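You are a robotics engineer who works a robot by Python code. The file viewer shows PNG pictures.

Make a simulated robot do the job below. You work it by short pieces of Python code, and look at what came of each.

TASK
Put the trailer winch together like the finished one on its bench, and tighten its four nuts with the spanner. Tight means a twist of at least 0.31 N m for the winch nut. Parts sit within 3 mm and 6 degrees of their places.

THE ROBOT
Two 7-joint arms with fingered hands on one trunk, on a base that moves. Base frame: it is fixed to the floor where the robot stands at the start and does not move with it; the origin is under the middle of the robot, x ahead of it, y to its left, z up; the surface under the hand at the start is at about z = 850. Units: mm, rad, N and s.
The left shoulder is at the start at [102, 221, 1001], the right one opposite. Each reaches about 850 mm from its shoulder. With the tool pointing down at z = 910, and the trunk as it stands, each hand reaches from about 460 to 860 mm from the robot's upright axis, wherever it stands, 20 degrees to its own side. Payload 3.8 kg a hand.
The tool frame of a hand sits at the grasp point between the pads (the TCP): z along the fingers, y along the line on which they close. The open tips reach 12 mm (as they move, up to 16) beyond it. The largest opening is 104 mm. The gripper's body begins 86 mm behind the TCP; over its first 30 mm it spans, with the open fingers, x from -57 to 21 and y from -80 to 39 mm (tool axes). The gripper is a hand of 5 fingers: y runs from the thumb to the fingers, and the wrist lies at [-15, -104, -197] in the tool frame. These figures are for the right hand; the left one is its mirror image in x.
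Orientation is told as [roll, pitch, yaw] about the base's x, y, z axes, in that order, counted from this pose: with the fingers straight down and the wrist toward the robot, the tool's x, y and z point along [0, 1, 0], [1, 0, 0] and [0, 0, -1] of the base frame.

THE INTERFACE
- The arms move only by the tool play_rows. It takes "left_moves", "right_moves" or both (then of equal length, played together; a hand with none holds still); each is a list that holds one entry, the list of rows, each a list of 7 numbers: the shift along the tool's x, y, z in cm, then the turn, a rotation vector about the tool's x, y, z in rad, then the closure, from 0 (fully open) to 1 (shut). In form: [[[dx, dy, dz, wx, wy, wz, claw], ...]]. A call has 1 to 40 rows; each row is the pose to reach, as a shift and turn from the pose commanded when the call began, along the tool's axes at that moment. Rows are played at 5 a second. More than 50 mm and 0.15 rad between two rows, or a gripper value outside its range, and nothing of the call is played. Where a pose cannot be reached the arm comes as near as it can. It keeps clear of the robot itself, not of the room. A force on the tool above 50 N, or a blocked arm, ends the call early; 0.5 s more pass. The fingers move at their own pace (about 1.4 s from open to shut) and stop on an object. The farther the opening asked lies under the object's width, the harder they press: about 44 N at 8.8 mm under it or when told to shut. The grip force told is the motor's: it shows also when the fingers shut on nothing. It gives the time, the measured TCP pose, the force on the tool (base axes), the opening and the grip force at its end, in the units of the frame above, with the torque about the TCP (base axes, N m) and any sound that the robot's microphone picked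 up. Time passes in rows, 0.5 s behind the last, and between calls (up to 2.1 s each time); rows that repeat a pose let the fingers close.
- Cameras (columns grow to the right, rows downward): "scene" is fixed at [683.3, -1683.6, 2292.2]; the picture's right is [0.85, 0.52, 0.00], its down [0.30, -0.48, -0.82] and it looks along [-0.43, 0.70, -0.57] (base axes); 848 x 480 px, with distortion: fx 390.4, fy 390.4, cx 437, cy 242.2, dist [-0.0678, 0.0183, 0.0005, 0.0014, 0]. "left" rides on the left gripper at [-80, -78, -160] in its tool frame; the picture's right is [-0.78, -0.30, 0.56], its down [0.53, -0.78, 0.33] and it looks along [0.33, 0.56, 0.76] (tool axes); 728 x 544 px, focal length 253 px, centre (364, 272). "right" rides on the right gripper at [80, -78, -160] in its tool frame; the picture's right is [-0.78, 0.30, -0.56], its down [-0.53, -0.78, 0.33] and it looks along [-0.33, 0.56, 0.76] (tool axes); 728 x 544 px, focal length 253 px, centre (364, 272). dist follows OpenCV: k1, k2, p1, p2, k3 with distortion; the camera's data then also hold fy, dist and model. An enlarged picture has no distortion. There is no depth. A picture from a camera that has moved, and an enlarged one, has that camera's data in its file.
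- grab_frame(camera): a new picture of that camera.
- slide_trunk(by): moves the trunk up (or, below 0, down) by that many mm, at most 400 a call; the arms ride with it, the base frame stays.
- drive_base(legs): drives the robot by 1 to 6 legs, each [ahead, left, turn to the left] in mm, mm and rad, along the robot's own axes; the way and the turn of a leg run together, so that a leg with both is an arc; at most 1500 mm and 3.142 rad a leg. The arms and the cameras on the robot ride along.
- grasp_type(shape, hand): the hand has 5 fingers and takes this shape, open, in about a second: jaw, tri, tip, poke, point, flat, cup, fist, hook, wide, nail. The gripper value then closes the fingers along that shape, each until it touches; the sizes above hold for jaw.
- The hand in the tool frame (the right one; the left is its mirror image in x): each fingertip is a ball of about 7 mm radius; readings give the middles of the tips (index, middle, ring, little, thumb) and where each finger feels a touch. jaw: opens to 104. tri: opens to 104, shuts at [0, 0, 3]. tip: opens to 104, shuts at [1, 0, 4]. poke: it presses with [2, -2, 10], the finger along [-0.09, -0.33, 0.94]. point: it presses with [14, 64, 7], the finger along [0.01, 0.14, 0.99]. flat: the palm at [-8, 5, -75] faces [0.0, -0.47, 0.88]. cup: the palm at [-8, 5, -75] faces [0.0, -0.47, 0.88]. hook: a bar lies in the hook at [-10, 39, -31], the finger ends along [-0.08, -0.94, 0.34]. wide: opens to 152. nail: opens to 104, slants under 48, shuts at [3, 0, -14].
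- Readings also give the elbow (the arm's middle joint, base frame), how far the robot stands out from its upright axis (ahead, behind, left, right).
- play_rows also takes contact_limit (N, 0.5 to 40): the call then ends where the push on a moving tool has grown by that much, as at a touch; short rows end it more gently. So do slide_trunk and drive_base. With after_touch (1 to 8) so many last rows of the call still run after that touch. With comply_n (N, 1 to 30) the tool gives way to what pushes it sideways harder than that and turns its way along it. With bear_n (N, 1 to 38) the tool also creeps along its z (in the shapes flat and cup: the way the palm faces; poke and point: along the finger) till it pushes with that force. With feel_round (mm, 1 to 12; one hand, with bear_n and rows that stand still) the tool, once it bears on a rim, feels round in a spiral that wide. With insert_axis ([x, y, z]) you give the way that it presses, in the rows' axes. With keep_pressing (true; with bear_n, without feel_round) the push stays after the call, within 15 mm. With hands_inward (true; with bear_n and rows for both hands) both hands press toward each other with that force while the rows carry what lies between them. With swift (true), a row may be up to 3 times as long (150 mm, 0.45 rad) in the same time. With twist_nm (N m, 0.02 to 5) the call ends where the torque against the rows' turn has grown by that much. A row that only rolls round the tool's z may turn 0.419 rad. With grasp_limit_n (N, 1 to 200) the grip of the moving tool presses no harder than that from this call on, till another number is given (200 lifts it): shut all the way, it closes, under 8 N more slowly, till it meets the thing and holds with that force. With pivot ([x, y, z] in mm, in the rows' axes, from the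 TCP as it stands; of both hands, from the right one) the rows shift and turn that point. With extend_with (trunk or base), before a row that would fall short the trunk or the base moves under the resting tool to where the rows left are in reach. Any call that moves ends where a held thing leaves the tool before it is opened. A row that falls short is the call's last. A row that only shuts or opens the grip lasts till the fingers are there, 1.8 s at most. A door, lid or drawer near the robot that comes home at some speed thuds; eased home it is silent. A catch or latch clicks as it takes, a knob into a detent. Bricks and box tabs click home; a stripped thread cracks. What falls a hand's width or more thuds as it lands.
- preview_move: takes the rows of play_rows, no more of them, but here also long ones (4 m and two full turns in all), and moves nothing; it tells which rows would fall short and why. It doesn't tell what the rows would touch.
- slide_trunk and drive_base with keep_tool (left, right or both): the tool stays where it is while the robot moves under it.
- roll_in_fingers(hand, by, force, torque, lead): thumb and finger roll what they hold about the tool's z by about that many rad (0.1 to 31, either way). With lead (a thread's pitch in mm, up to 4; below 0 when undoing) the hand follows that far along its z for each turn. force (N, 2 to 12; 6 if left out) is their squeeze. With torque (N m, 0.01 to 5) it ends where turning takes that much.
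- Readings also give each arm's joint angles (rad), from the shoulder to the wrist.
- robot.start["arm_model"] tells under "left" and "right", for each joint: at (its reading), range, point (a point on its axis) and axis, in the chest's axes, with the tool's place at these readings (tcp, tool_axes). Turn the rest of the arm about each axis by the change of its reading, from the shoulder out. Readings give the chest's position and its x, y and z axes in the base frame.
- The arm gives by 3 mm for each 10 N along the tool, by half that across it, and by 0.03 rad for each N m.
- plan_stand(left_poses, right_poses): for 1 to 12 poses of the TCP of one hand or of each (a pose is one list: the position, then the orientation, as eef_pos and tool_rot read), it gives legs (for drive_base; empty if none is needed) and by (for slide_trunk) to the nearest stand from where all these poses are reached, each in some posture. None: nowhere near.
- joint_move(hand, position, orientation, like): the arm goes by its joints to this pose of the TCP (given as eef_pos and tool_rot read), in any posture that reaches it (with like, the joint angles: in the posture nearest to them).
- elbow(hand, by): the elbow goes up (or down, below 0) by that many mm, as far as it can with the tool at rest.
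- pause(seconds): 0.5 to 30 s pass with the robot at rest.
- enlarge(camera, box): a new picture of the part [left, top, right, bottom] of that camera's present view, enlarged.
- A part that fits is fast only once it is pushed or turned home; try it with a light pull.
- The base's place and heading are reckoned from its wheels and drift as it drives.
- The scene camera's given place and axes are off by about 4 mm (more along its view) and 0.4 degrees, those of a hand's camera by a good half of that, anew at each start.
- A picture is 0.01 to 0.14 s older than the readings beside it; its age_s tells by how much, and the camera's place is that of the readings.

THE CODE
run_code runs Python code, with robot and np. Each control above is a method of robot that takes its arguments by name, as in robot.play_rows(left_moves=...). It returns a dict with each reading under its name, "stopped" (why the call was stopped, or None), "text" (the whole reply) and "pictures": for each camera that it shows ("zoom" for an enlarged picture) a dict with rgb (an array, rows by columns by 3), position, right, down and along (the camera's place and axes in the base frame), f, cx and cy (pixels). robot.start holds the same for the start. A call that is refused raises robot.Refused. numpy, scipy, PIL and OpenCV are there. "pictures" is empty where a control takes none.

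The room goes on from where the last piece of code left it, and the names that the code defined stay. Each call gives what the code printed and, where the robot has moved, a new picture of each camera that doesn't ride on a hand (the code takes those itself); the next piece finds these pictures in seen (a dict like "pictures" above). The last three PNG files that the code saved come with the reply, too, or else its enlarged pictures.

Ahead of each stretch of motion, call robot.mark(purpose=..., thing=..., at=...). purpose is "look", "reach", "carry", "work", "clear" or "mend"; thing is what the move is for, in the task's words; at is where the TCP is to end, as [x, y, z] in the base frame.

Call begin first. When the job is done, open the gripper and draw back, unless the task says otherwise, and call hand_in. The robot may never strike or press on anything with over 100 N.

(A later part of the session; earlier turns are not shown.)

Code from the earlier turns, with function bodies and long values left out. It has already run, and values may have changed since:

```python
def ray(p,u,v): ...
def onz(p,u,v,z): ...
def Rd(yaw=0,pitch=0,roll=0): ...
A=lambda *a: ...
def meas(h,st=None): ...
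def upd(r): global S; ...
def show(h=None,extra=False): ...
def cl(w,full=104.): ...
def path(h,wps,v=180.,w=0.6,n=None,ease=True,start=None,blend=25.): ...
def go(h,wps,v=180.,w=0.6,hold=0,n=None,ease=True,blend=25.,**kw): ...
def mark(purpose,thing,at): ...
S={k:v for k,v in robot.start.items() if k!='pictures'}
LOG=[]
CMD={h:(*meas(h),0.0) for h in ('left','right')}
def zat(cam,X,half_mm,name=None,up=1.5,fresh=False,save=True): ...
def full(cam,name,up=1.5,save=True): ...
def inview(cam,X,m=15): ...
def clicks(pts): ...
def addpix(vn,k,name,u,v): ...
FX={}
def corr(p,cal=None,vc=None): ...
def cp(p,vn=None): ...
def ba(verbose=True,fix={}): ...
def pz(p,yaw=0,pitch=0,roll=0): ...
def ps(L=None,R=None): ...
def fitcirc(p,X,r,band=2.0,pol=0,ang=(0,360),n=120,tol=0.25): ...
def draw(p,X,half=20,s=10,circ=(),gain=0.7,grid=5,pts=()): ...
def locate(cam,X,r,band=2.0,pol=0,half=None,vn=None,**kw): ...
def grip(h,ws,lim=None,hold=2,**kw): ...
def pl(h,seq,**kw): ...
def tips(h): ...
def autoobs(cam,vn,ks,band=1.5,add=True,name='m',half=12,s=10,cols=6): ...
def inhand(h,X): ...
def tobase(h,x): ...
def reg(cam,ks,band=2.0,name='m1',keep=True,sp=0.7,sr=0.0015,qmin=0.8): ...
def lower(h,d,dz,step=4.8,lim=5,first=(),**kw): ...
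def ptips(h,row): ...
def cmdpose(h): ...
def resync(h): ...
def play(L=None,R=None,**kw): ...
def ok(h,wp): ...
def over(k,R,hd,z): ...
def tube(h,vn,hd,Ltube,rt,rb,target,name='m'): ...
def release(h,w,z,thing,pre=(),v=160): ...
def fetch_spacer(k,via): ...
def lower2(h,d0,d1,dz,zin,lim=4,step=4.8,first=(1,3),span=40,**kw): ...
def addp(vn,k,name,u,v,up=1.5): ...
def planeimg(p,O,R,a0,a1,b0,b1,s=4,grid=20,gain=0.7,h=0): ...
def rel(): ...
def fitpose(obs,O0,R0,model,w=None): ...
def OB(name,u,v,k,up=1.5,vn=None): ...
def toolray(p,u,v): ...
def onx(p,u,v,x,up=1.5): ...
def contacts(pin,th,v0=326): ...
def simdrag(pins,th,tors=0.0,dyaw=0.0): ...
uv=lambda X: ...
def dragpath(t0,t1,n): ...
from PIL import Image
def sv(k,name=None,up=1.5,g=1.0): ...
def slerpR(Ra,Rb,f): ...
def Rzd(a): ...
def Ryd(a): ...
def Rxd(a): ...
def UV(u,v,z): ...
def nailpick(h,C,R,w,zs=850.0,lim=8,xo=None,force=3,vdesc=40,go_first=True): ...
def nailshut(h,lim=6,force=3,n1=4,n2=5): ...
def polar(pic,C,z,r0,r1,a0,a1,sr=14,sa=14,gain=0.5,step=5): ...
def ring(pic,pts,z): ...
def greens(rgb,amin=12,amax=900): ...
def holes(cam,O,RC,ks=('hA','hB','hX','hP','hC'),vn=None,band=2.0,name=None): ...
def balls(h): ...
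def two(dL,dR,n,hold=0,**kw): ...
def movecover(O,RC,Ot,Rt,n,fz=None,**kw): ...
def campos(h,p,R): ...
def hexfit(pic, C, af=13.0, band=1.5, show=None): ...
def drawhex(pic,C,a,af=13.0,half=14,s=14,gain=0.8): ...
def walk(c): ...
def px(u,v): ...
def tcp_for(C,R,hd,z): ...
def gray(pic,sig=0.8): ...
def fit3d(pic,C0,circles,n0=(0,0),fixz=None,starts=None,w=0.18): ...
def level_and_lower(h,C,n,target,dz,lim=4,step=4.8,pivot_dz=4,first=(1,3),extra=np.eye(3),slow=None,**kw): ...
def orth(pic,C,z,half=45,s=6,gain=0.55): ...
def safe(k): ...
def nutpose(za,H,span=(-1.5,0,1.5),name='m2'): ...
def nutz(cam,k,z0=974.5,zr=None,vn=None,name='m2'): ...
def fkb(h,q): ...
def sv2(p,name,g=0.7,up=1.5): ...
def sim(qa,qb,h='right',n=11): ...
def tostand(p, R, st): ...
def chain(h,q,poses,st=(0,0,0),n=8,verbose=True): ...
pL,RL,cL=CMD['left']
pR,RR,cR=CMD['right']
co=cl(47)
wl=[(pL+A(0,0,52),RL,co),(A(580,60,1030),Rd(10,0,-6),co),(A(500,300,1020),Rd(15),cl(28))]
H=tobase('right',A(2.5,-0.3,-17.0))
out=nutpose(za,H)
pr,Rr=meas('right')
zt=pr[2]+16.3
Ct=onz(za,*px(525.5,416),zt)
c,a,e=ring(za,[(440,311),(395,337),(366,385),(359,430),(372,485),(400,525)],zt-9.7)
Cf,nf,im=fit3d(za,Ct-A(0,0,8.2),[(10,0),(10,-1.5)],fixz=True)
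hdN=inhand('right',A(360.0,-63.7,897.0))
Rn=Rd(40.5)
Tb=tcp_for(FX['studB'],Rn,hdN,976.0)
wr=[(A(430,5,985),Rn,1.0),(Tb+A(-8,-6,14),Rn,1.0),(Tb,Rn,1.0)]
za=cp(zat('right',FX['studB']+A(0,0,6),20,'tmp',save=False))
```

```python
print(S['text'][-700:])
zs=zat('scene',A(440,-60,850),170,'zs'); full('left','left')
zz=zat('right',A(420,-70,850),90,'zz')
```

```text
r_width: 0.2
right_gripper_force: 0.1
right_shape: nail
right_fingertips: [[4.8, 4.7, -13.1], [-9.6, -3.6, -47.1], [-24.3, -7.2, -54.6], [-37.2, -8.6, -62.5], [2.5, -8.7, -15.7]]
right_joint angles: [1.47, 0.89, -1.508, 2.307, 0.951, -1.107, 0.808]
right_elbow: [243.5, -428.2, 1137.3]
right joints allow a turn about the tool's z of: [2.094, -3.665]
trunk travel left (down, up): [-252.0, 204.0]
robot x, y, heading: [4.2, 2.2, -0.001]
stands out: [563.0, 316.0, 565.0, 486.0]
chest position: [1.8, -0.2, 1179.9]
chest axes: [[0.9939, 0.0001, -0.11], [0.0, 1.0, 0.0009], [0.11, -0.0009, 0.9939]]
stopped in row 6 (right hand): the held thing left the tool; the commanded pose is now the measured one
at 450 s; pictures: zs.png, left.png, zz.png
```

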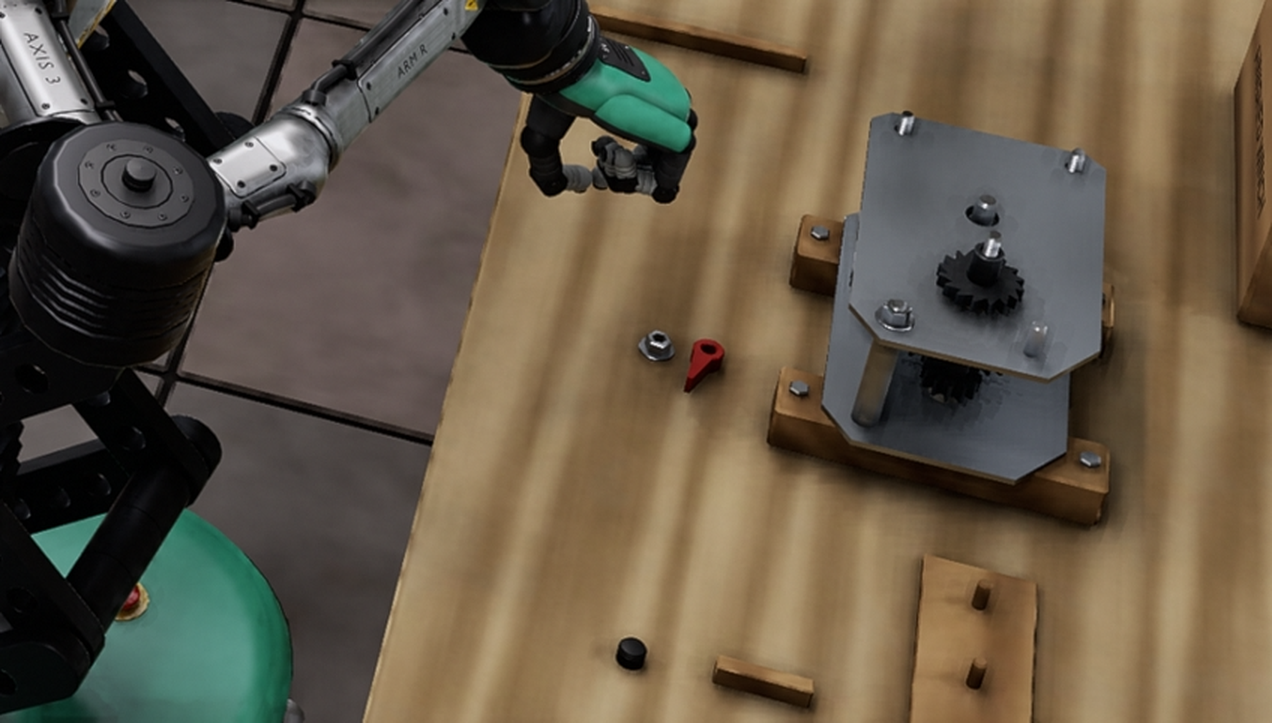

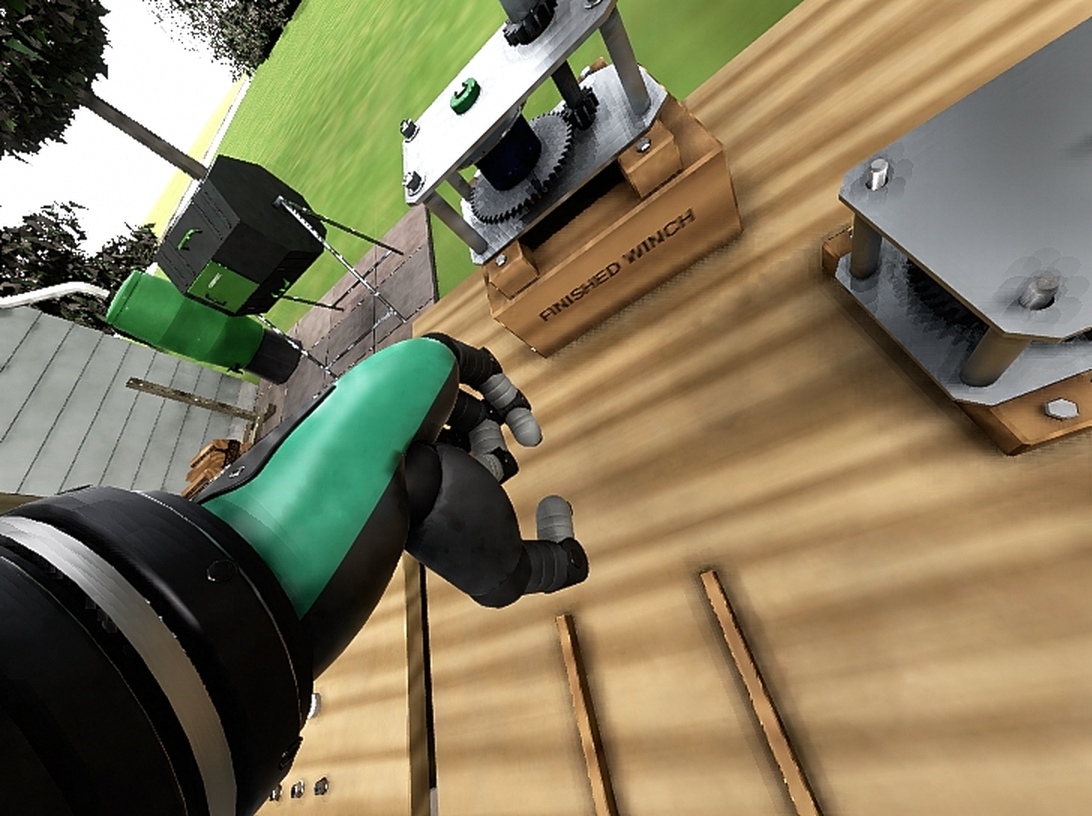

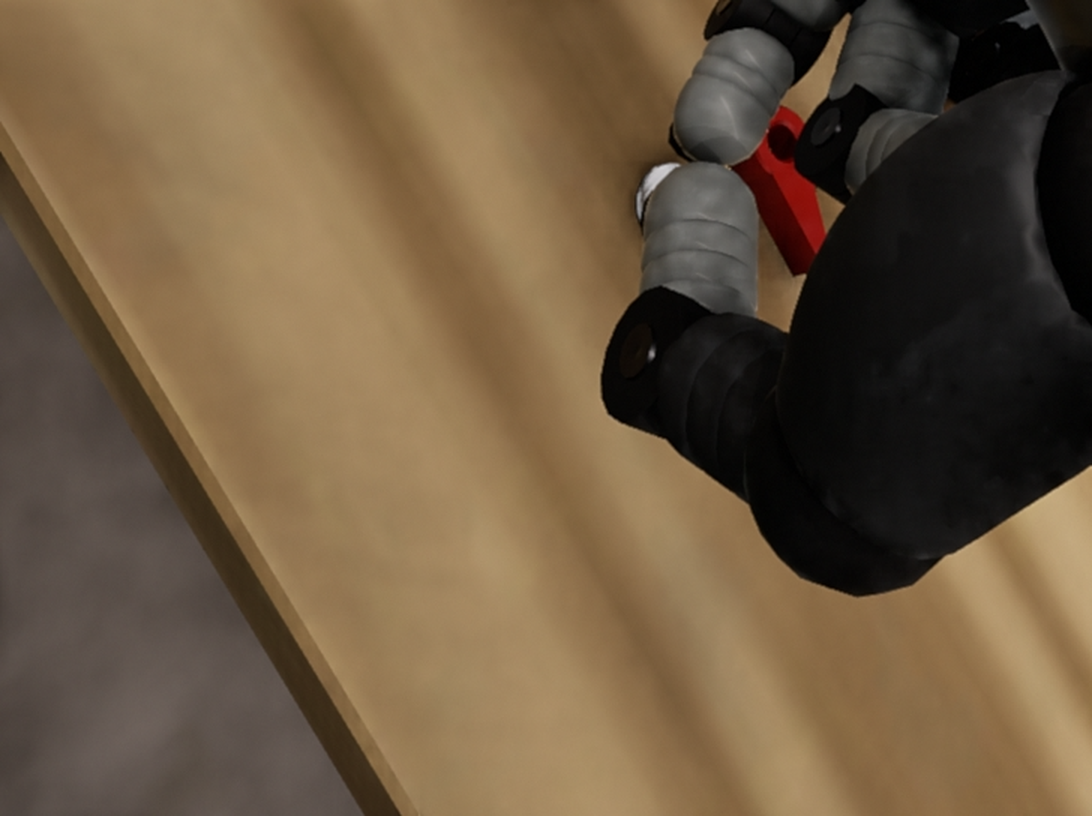

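```python
Pp=onz(zs,*px(709,347),865); Pn=onz(zs,*px(658,336),862.2); print(Pp,Pn)
Cn=Pn+(A(479,-38.5,865)-Pp); print(Cn)
resync('right')
Rn=Rd(98); Tn=A(Cn[0],Cn[1],0)-Rn@A(2.3,-0.3,0); Tn[2]=868
wr=[(Tn+A(-6,2,30),Rd(88),cl(30)),(Tn,Rn,cl(30))]
if ok('right',wr):
    mark('mend','nut',Tn); go('right',wr,v=120,w=0.7); show('right')
za=cp(zat('right',Cn,20,'tmp',save=False)); sv2(za,'za',0.7)
out=nutpose(za,Cn,span=(0,)); full('right','right')
```

```text
[479.835 -30.893 865.   ] [450.523 -34.123 862.2  ]
[449.688 -41.73  862.2  ]
right pos [452.5, -40.8, 866.0] rpy [ 0.1 -0.3 98. ] F [-0.6, 0.6, -0.5] T [0.0, 0.0, 0.0] w 28.1 gf 0.1 q [1.351, 0.719, -1.473, 1.669, 1.82, -1.031, -0.925]
   | right joints allow a turn about the tool's z of: [3.316, -2.443]
0 top [450.83 -41.19 862.2 ] 34.7 24.8 flange [451.6  -41.05 854.  ] 10.51 0.99
at 452 s; pictures: scene, za.png, m2.png, right.png
```

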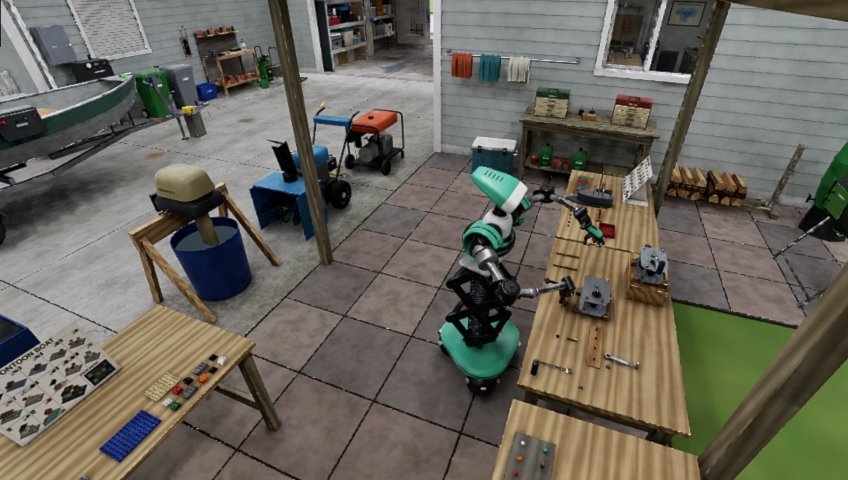

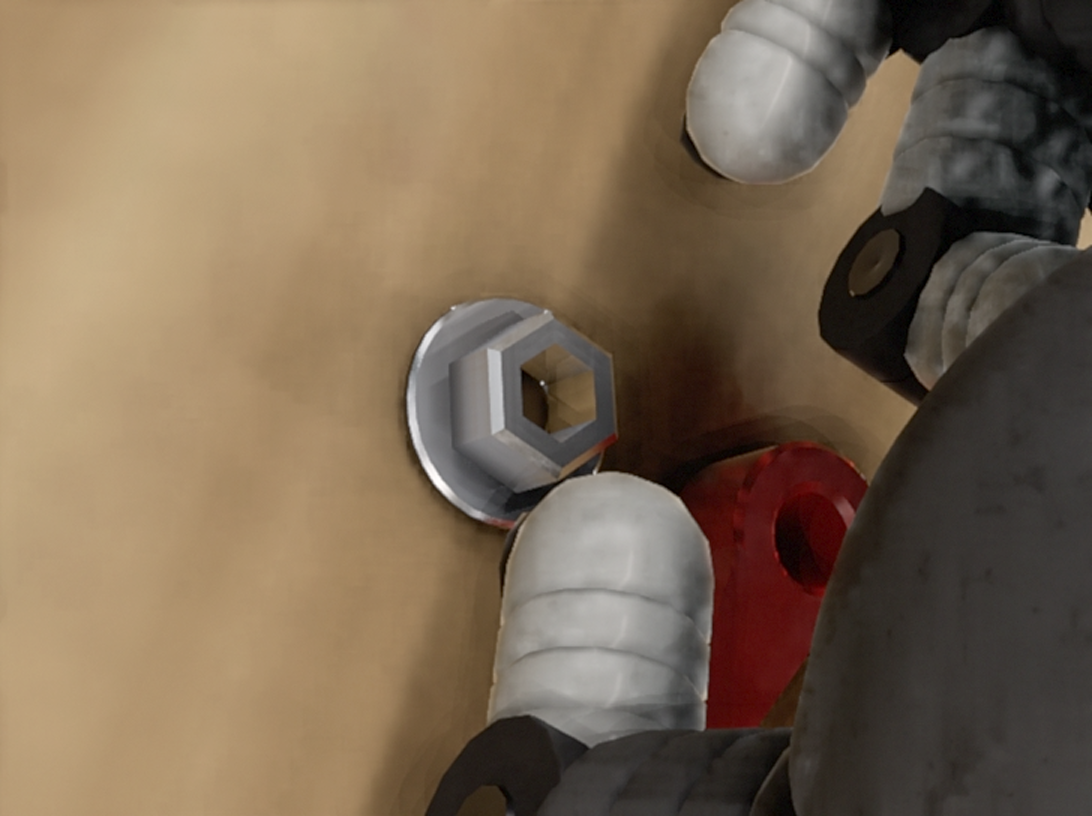

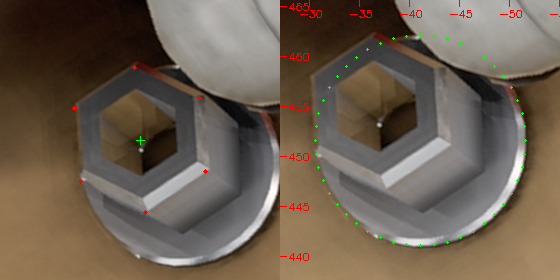

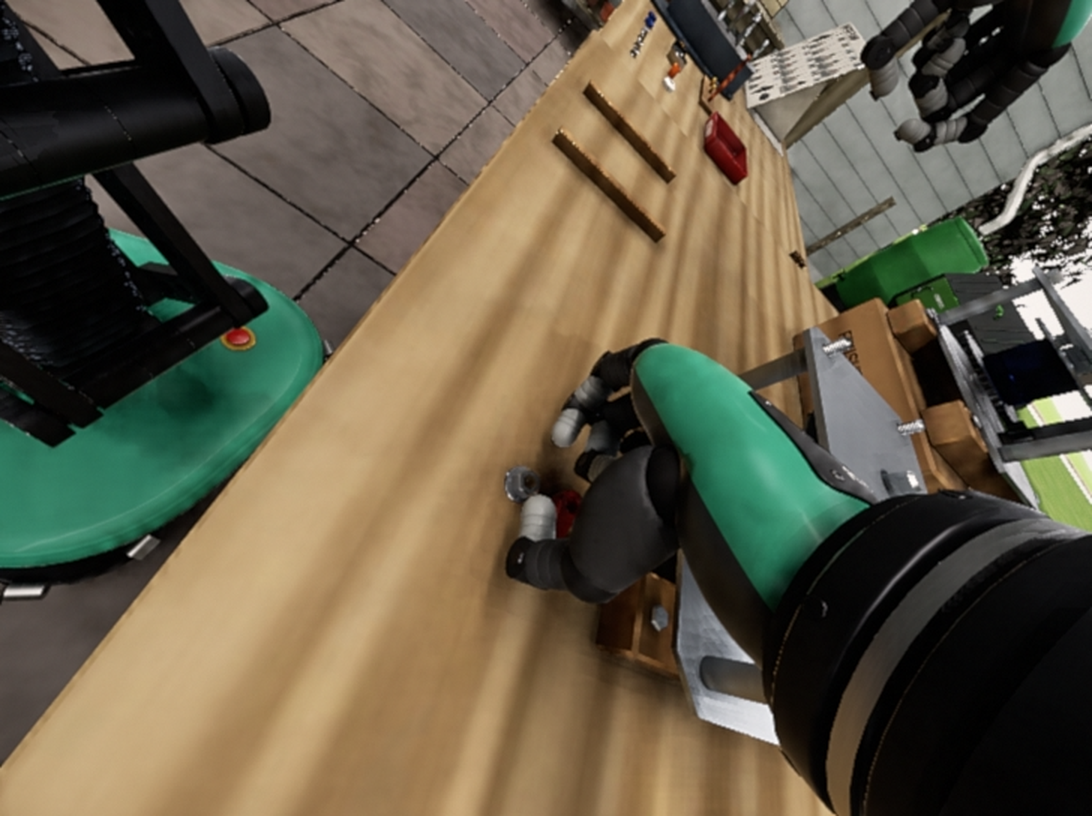

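```python
pr,Rr=meas('right'); dp=CMD['right'][0]-pr
Cn=A(451.0,-41.1,0)+0.5*A(dp[0],dp[1],0)
Rn=Rd(97); Tn=Cn-Rn@A(2.6,-0.6,0); Tn[2]=845.0
mark('mend','nut',Tn)
p0=CMD['right'][0]; c=cl(27)
pl('right',[(A(Tn[0],Tn[1],z),Rn,c) for z in (864,857,850.5,846.5,845)]); show('right')
nailshut('right',lim=5,n1=4,n2=8)
p,R,c=CMD['right']
pl('right',[(p+A(0,0,k),R,1.0) for k in (3,9,16,23,28,30)]); show('right'); tips('right')
H=tobase('right',A(2.5,-1,-19.0))
za=cp(zat('right',H,18,'tmp',save=False)); sv2(za,'za',0.7)
```

```text
right pos [453.1, -40.2, 845.4] rpy [ 0.1 -0.3 97. ] F [-0.6, 0.0, 0.1] T [0.0, 0.0, 0.0] w 27.7 gf 0.1 q [1.339, 0.709, -1.513, 1.644, 1.815, -0.981, -0.937]
   | right joints allow a turn about the tool's z of: [3.316, -2.269]
right pos [452.7, -40.0, 843.5] rpy [-0.1 -0.4 97. ] F [-0.4, -0.5, 3.1] T [0.05, 0.02, 0.02] w 27.8 gf 0.1 q [1.333, 0.709, -1.513, 1.644, 1.812, -0.977, -0.941]
   | left_mean force: [0.1, 0.18, -0.14]
   | right_mean force: [-0.07, -0.09, 2.06]
   | right_touch: [[7.1, 17.0, -5.6], -, -, -, -]
   | right joints allow a turn about the tool's z of: [3.491, -2.269]
right pos [453.1, -40.1, 843.4] rpy [ 0.  -0.3 96.9] F [-0.2, 0.4, 2.1] T [0.01, 0.02, 0.02] w 15.5 gf 5.1 q [1.333, 0.709, -1.513, 1.642, 1.812, -0.977, -0.939]
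   | left_mean force: [-0.12, -0.08, 0.11]
   | right_mean force: [0.43, 0.46, 3.47]
   | right_touch: [[1.6, 9.9, -8.2], -, -, -, [0.2, -11.2, -7.9]]
   | right joints allow a turn about the tool's z of: [3.491, -2.269]
right tips [[2.8, 15.5, -13.3], [-8.7, -3.0, -57.1], [-25.5, -5.0, -64.1], [-35.1, -5.8, -68.7], [3.2, -16.1, -14.1]]
right pos [452.8, -39.5, 872.2] rpy [-0.1 -0.3 96.9] F [-0.4, -0.3, 0.5] T [0.02, 0.03, -0.03] w 14.9 gf 4.7 q [1.37, 0.726, -1.482, 1.682, 1.822, -1.023, -0.897]
   | right_touch: [[1.2, 10.4, -8.2], -, -, -, [1.5, -11.2, -7.3]]
   | right joints allow a turn about the tool's z of: [3.316, -2.443]
right tips [[2.0, 13.1, -13.0], [-8.7, -3.0, -57.1], [-25.5, -5.0, -64.1], [-35.1, -5.8, -68.7], [3.2, -16.1, -14.1]]
at 458 s; pictures: scene, za.png
```

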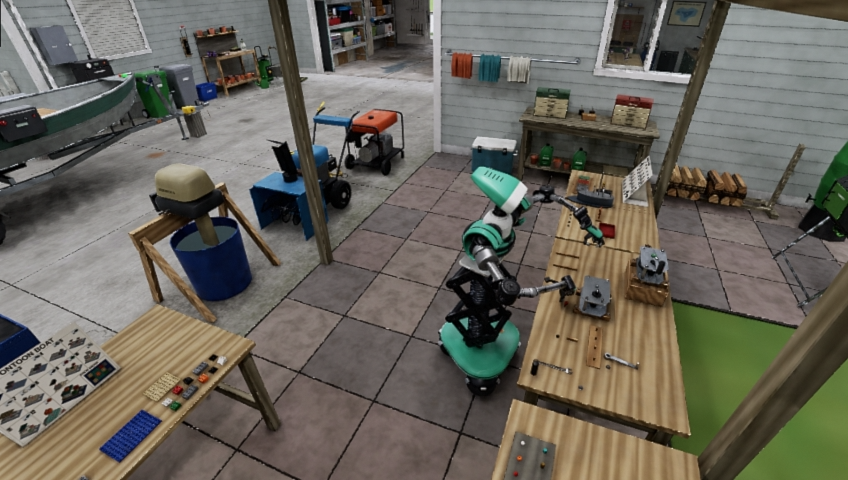

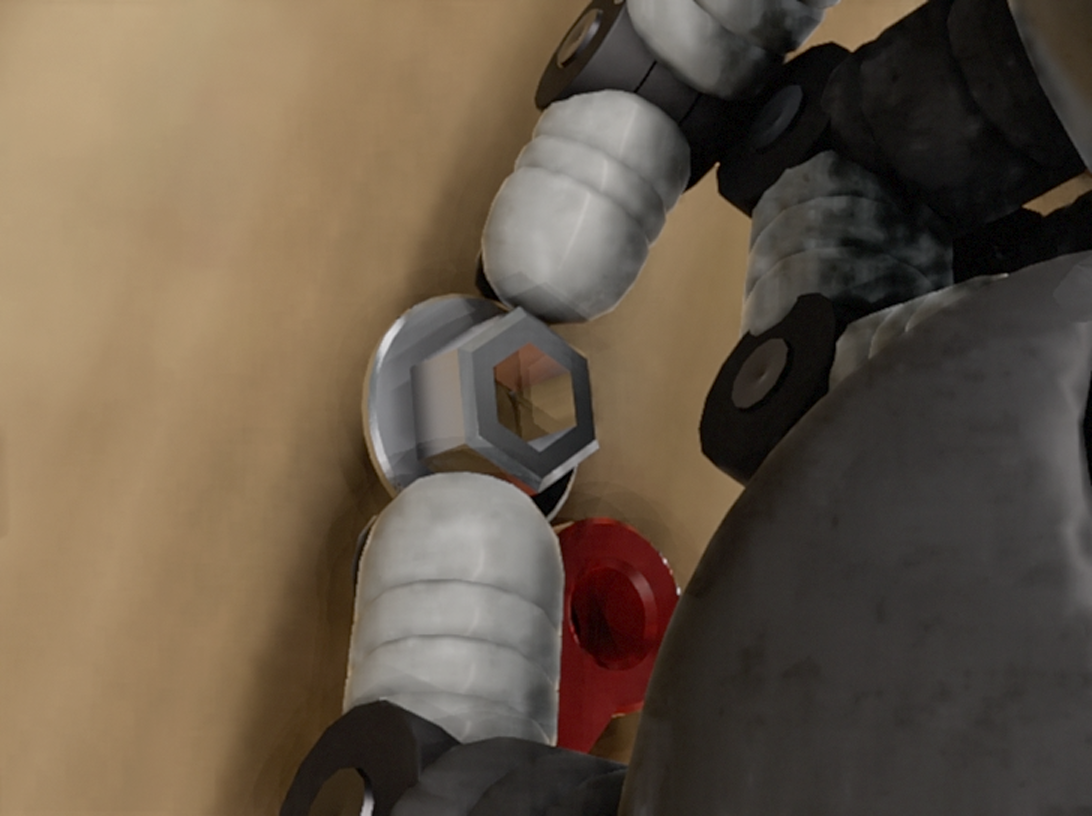

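```python
out=nutpose(za,tobase('right',A(1.8,-0.8,-18.8)),span=(0,))
Ct,a,Cf,rf=out[0]; print(inhand('right',Ct).round(2),inhand('right',Cf).round(2))
hdN=inhand('right',Ct-A(0,0,9.7))
Rn=Rd(85)
Tb=tcp_for(FX['studB'],Rn,hdN,974.0); p=CMD['right'][0]
wr=[(p+A(6,25,70),Rd(94),1.0),(Tb+A(-30,-22,12),Rn,1.0),(Tb+A(0,0,6),Rn,1.0),(Tb,Rn,1.0)]
if ok('right',wr):
    mark('carry','nut',Tb); go('right',wr,v=100,blend=20); show('right')
za=cp(zat('right',FX['studB']+A(0,0,6),20,'tmp',save=False)); sv2(za,'za',0.7)
full('right','right')
```

```text
0 top [450.31 -41.56 890.99] 33.9 29.0 flange [450.06 -42.15 882.79] 9.82 0.68
[  2.69  -1.65 -18.81] [  3.02  -2.24 -10.61]
right pos [540.8, 96.0, 973.9] rpy [ 0.1  0.  85.1] F [-0.3, -0.5, -0.1] T [0.0, 0.01, -0.01] w 14.3 gf 5.3 q [1.59, 0.225, -1.436, 1.182, 1.799, -1.096, -0.614]
   | right_touch: [[1.5, 8.6, -7.0], -, -, -, [-0.1, -10.7, -6.9]]
   | right joints allow a turn about the tool's z of: [2.618, -0.698]
at 462 s; pictures: scene, m2.png, za.png, right.png
```

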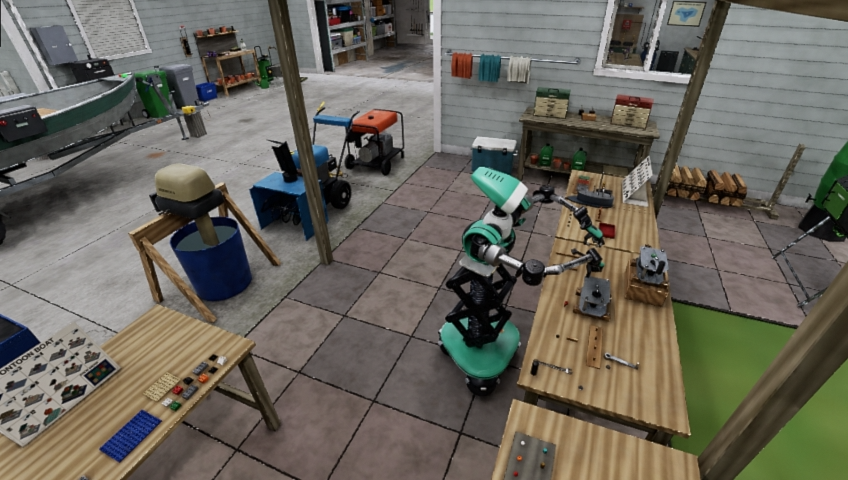

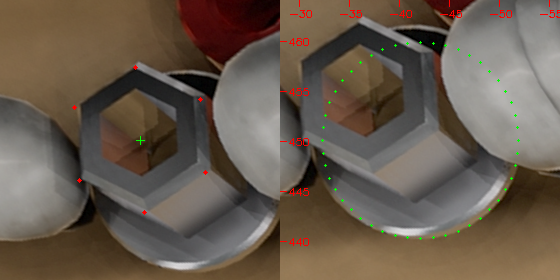

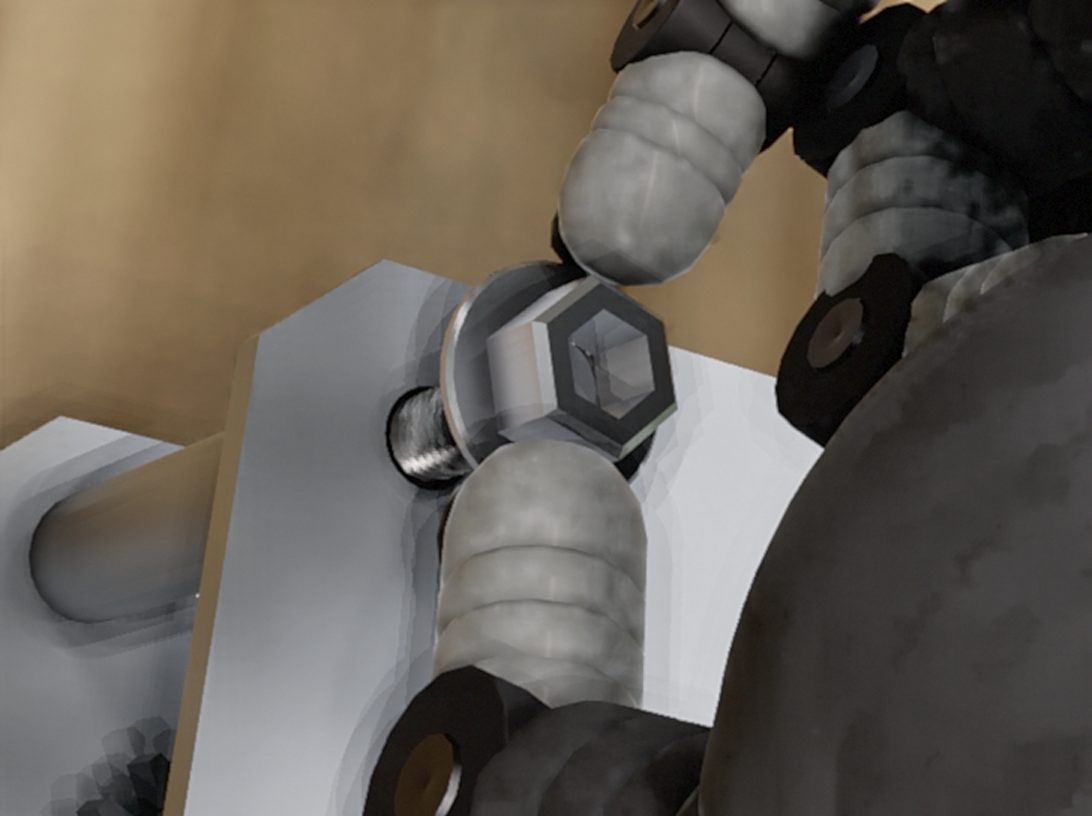

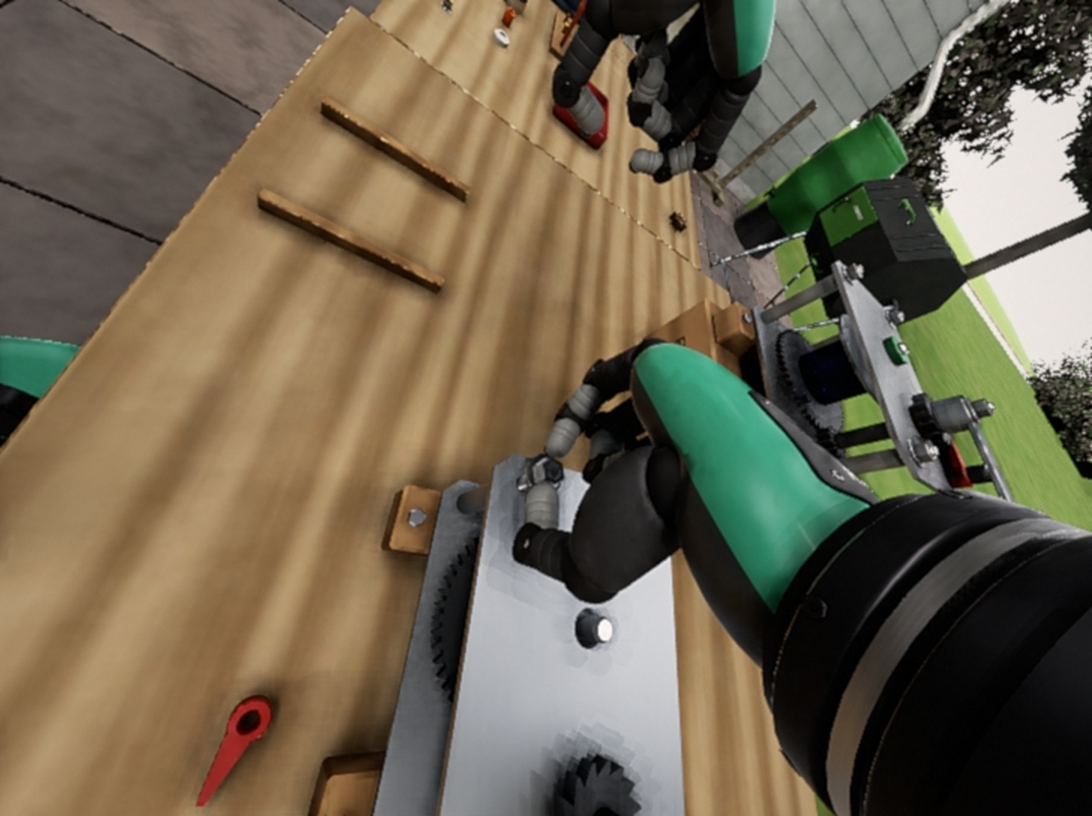

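```python
Ch,rh,qh=fitcirc(za,A(539,95,964.5),4.5,1.6,ang=(150,300)); print('hole',Ch.round(2),rh,qh)
zx=cp(zat('right',FX['axle'],16,'tmp',save=False)); Cx,rx,qx=fitcirc(zx,FX['axle'],3.9,2.0); print('axle',(Cx-FX['axle']).round(2),rx,qx)
c,a,e=ring(za,[(425,386),(400,398),(387,428),(393,462),(415,484),(440,490)],964.5); print(c.round(2),e)
pr,Rr=meas('right')
Ct=onz(za,*px(611,364),pr[2]+18.3); print('top',Ct.round(2),inhand('right',Ct).round(2))
out=nutpose(za,Ct,span=(0,))
c,a,e=ring(za,[(530,263),(490,279),(464,310),(453,365),(459,420),(478,463),(640,472),(655,435)],pr[2]+18.3-8.2); print(c.round(2),e)
Image.fromarray(draw(za,Ch,12,20,[(Ch,rh)])).save('m1.png')
```

```text
hole [538.22  94.   964.5 ] 3.296052258613646 0.925
axle [ 0.9  -0.36  0.  ] 4.487101423897143 1.0
[539.81  94.23   4.64] 0.05681878688252784
top [539.8   95.29 992.2 ] [  0.98  -0.79 -18.3 ]
0 top [539.81  94.64 992.2 ] 29.4 28.2 flange [539.91  95.44 984.  ] 9.99 0.82
[540.09  95.33  10.42] 0.2448996276558102
at 462 s; pictures: m2.png, m1.png
```

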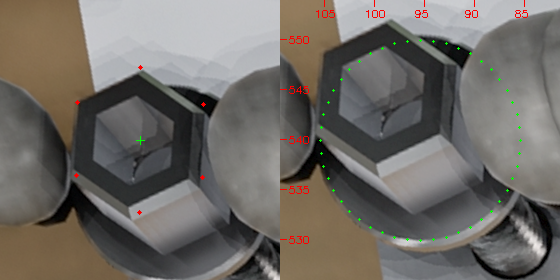

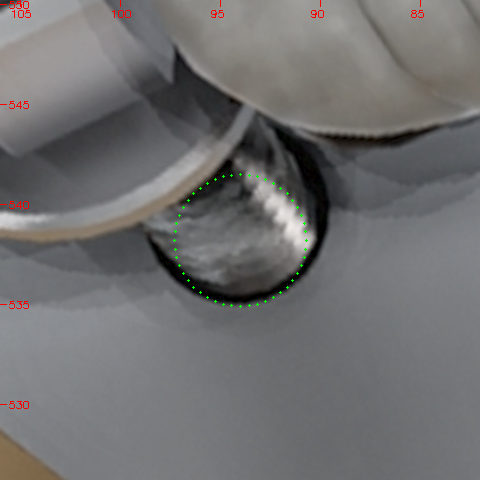

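```python
mark('carry','nut',CMD['right'][0]-A(0,0,13))
z0=CMD['right'][0][2]
r=lower('right',(0.0,-0.8),16,step=2.5,lim=2,first=(1,3)); show('right'); print(z0-CMD['right'][0][2])
za=cp(zat('right',FX['studB'],20,'tmp',save=False)); sv2(za,'za',0.7)
```

```text
STOPPED: stopped in row 8 (right hand): the force on the tool changed by as much as was asked; the commanded pose now lies on the row's line, as far along as the tool got
right pos [543.5, 95.9, 960.1] rpy [ 0.1  0.1 85.1] F [0.5, -0.1, 2.3] T [0.0, -0.01, -0.01] w 14.4 gf 4.7 q [1.564, 0.223, -1.44, 1.175, 1.787, -1.079, -0.628]
   | right_touch: [[0.9, 8.5, -7.8], -, -, -, [1.0, -11.1, -6.9]]
   | right joints allow a turn about the tool's z of: [2.618, -0.698]
   | stopped in row 8 (right hand): the force on the tool changed by as much as was asked; the commanded pose now lies on the row's line, as far along as the tool got
14.0
at 464 s; pictures: scene, za.png
```

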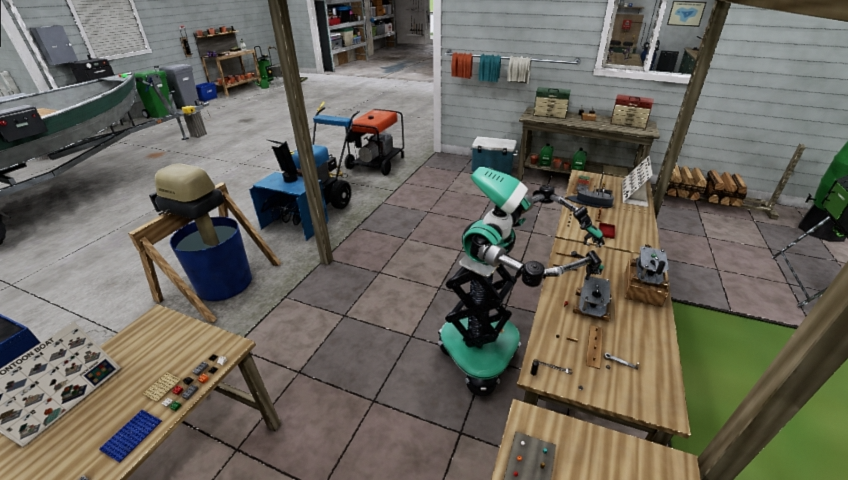

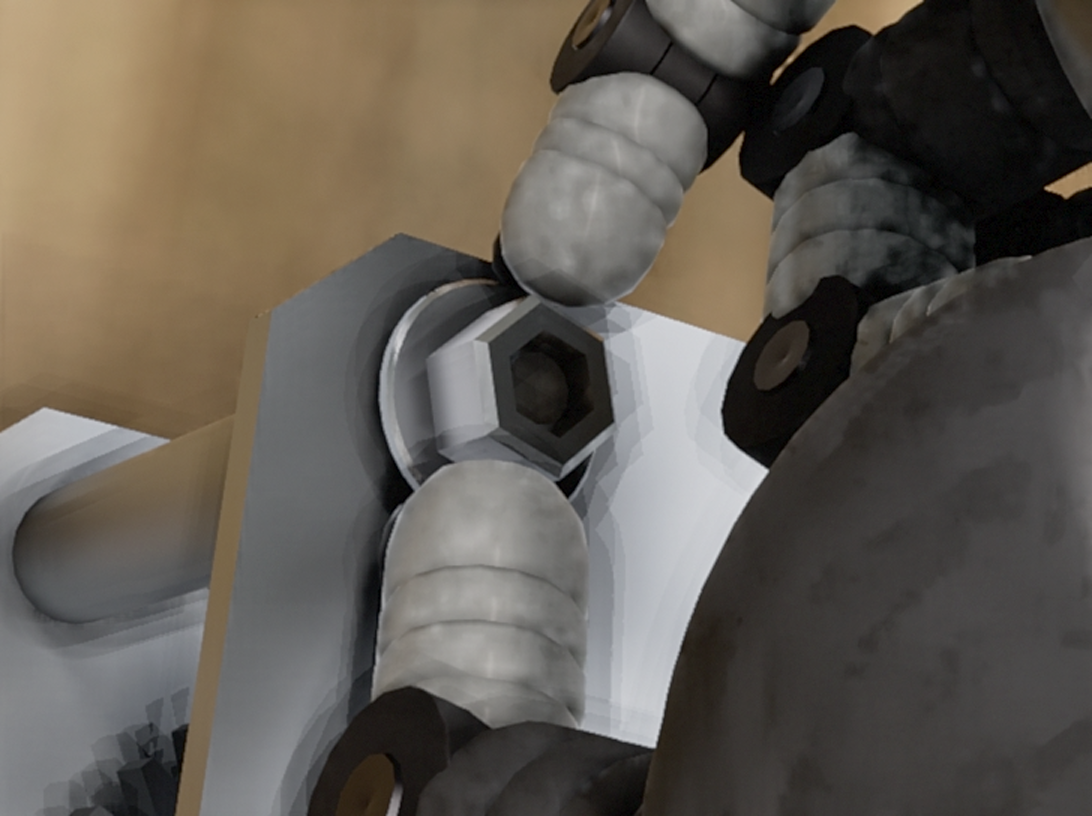

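```python
for x in LOG:
    if 335<x['time']<426: print(x['time'],x.get('right_eef_pos'),x.get('right_gripper_width'),x.get('right_wrist_force'),x.get('stopped'),[l for l in x['text'].split('\n') if 'roll' in l or 'stroke' in l])
```

```text
336.0 [486.5, -206.1, 864.9] 14.1 [0.0, 0.6, -0.8] stopped in row 10 (left hand): the force on the tool changed by as much as was asked; the commanded pose now lies on the row's line, as far along as the tool got []
341.0 [575.8, -79.5, 979.2] 14.1 [-0.6, 0.6, -0.3] None []
343.9 [575.7, -80.3, 960.0] 13.9 [1.5, 0.2, -0.1] None []
345.1 [575.3, -82.7, 960.4] 13.8 [1.4, -0.4, -0.8] stopped in row 3 (right hand): the force on the tool changed by as much as was asked; the commanded pose now lies on the row's line, as far along as the tool got []
404.4 [576.3, -81.3, 957.7] 22.5 [0.1, -0.1, 0.0] None ['fingers rolled: 20.036', 'strokes: 30']
423.6 [574.8, -81.8, 956.4] 18.4 [-0.1, 0.5, -0.4] None ['fingers rolled: 4.049', 'strokes: 8']
425.4 [574.7, -80.6, 1015.6] 25.2 [1.0, -0.1, 0.2] None []
at 464 s; pictures: none, as the robot has not moved
```

```python
mark('work','nut',CMD['right'][0]-A(0,0,4))
r=robot.roll_in_fingers(hand='right',by=19,force=6,torque=0.04,lead=1.25); upd(r)
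print([l for l in r['text'].split('\n') if not l.startswith(('left','right','chest','robot','trunk','stands'))]); resync('right'); show('right'); tips('right')
za=cp(zat('right',FX['studB'],20,'tmp',save=False)); sv2(za,'za',0.7)
nutz('right','studB')
```

```text
['time: 523.0', 'fingers rolled: 18.047', 'strokes: 30']
right pos [542.0, 96.3, 956.5] rpy [ 0.1 -0.1 85.2] F [-0.2, 0.3, 0.6] T [-0.03, 0.0, 0.01] w 22.4 gf 0.1 q [1.559, 0.223, -1.44, 1.176, 1.784, -1.075, -0.628]
   | fingers rolled: 18.047
   | strokes: 30
right tips [[1.5, 19.0, -14.7], [-9.5, -4.1, -50.7], [-25.2, -6.0, -58.3], [-35.3, -7.3, -63.7], [3.0, -18.7, -15.1]]
studB stud off [ 0.9  -0.59] 3.94 0.87 stud stands out -0.82 resid 0.25 flat az 56.6
at 523 s; pictures: scene, za.png, m2.png
```

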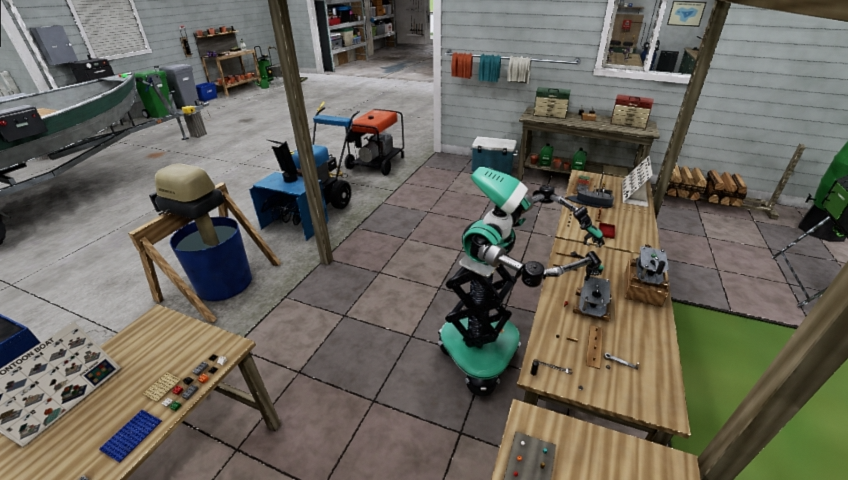

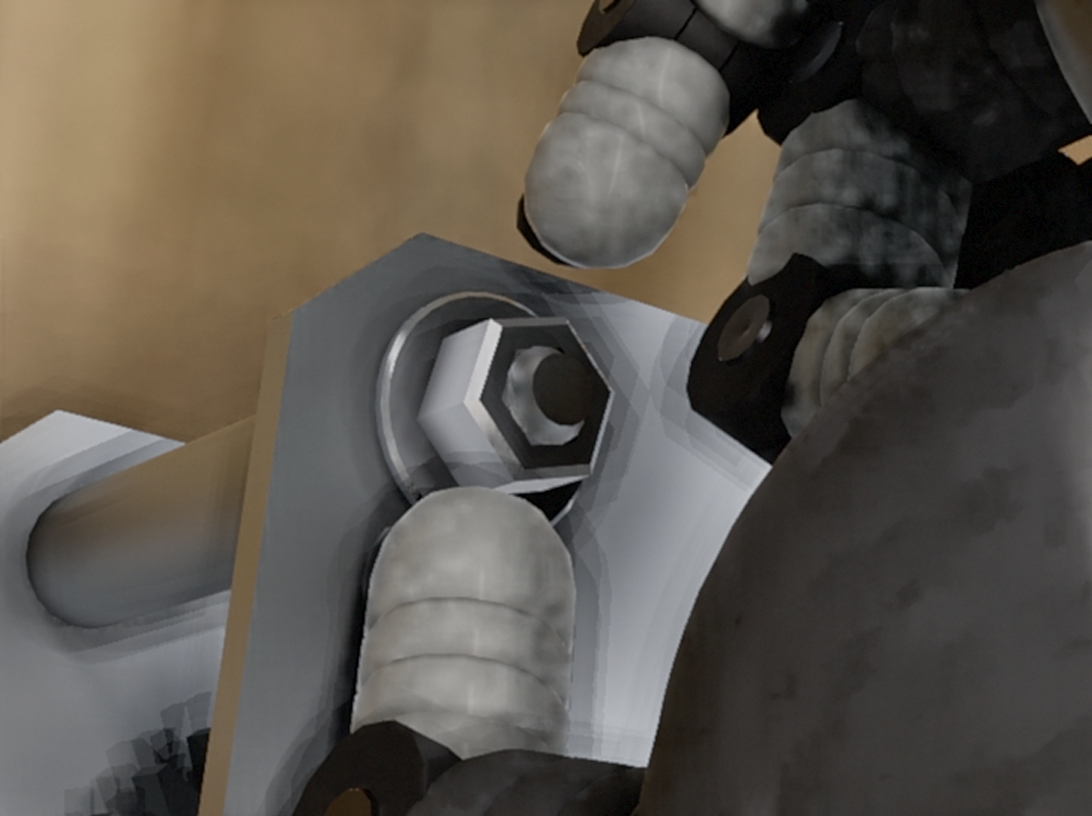

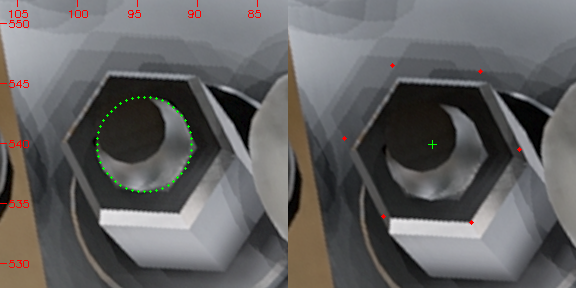

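```python
def standout(p,ps_,ph_,zt):
    Cs=onz(p,*px(*ps_),zt); o,d=ray(p,*px(*ph_)); d=d/d[2]; Ch=onz(p,*px(*ph_),zt)
    dz=-((Ch-Cs)[:2]@d[:2])/(d[:2]@d[:2]); print('stud',Cs.round(2),'stands out',round(-dz,2),'resid',np.linalg.norm((Ch+d*dz-Cs)[:2]).round(2)); return Cs
Cs=standout(za,(563,388),(545,395),976.8)
c,a,e=ring(za,[(500,298),(465,292),(425,309),(392,350),(380,400),(388,458),(410,497)],964.5+1.5); print(c.round(2),e)
zb=zat('left',FX['studB']-A(0,0,5),16,'zb'); zc=zat('right',FX['studC']-A(0,0,5),16,'zc'); zd=zat('left',FX['studC']-A(0,0,5),16,'zd')
```

```text
stud [541.26  95.67 976.8 ] stands out 2.55 resid 0.04
[541.52  95.39  10.69] 0.14336236002493763
at 523 s; pictures: zb.png, zc.png, zd.png
```

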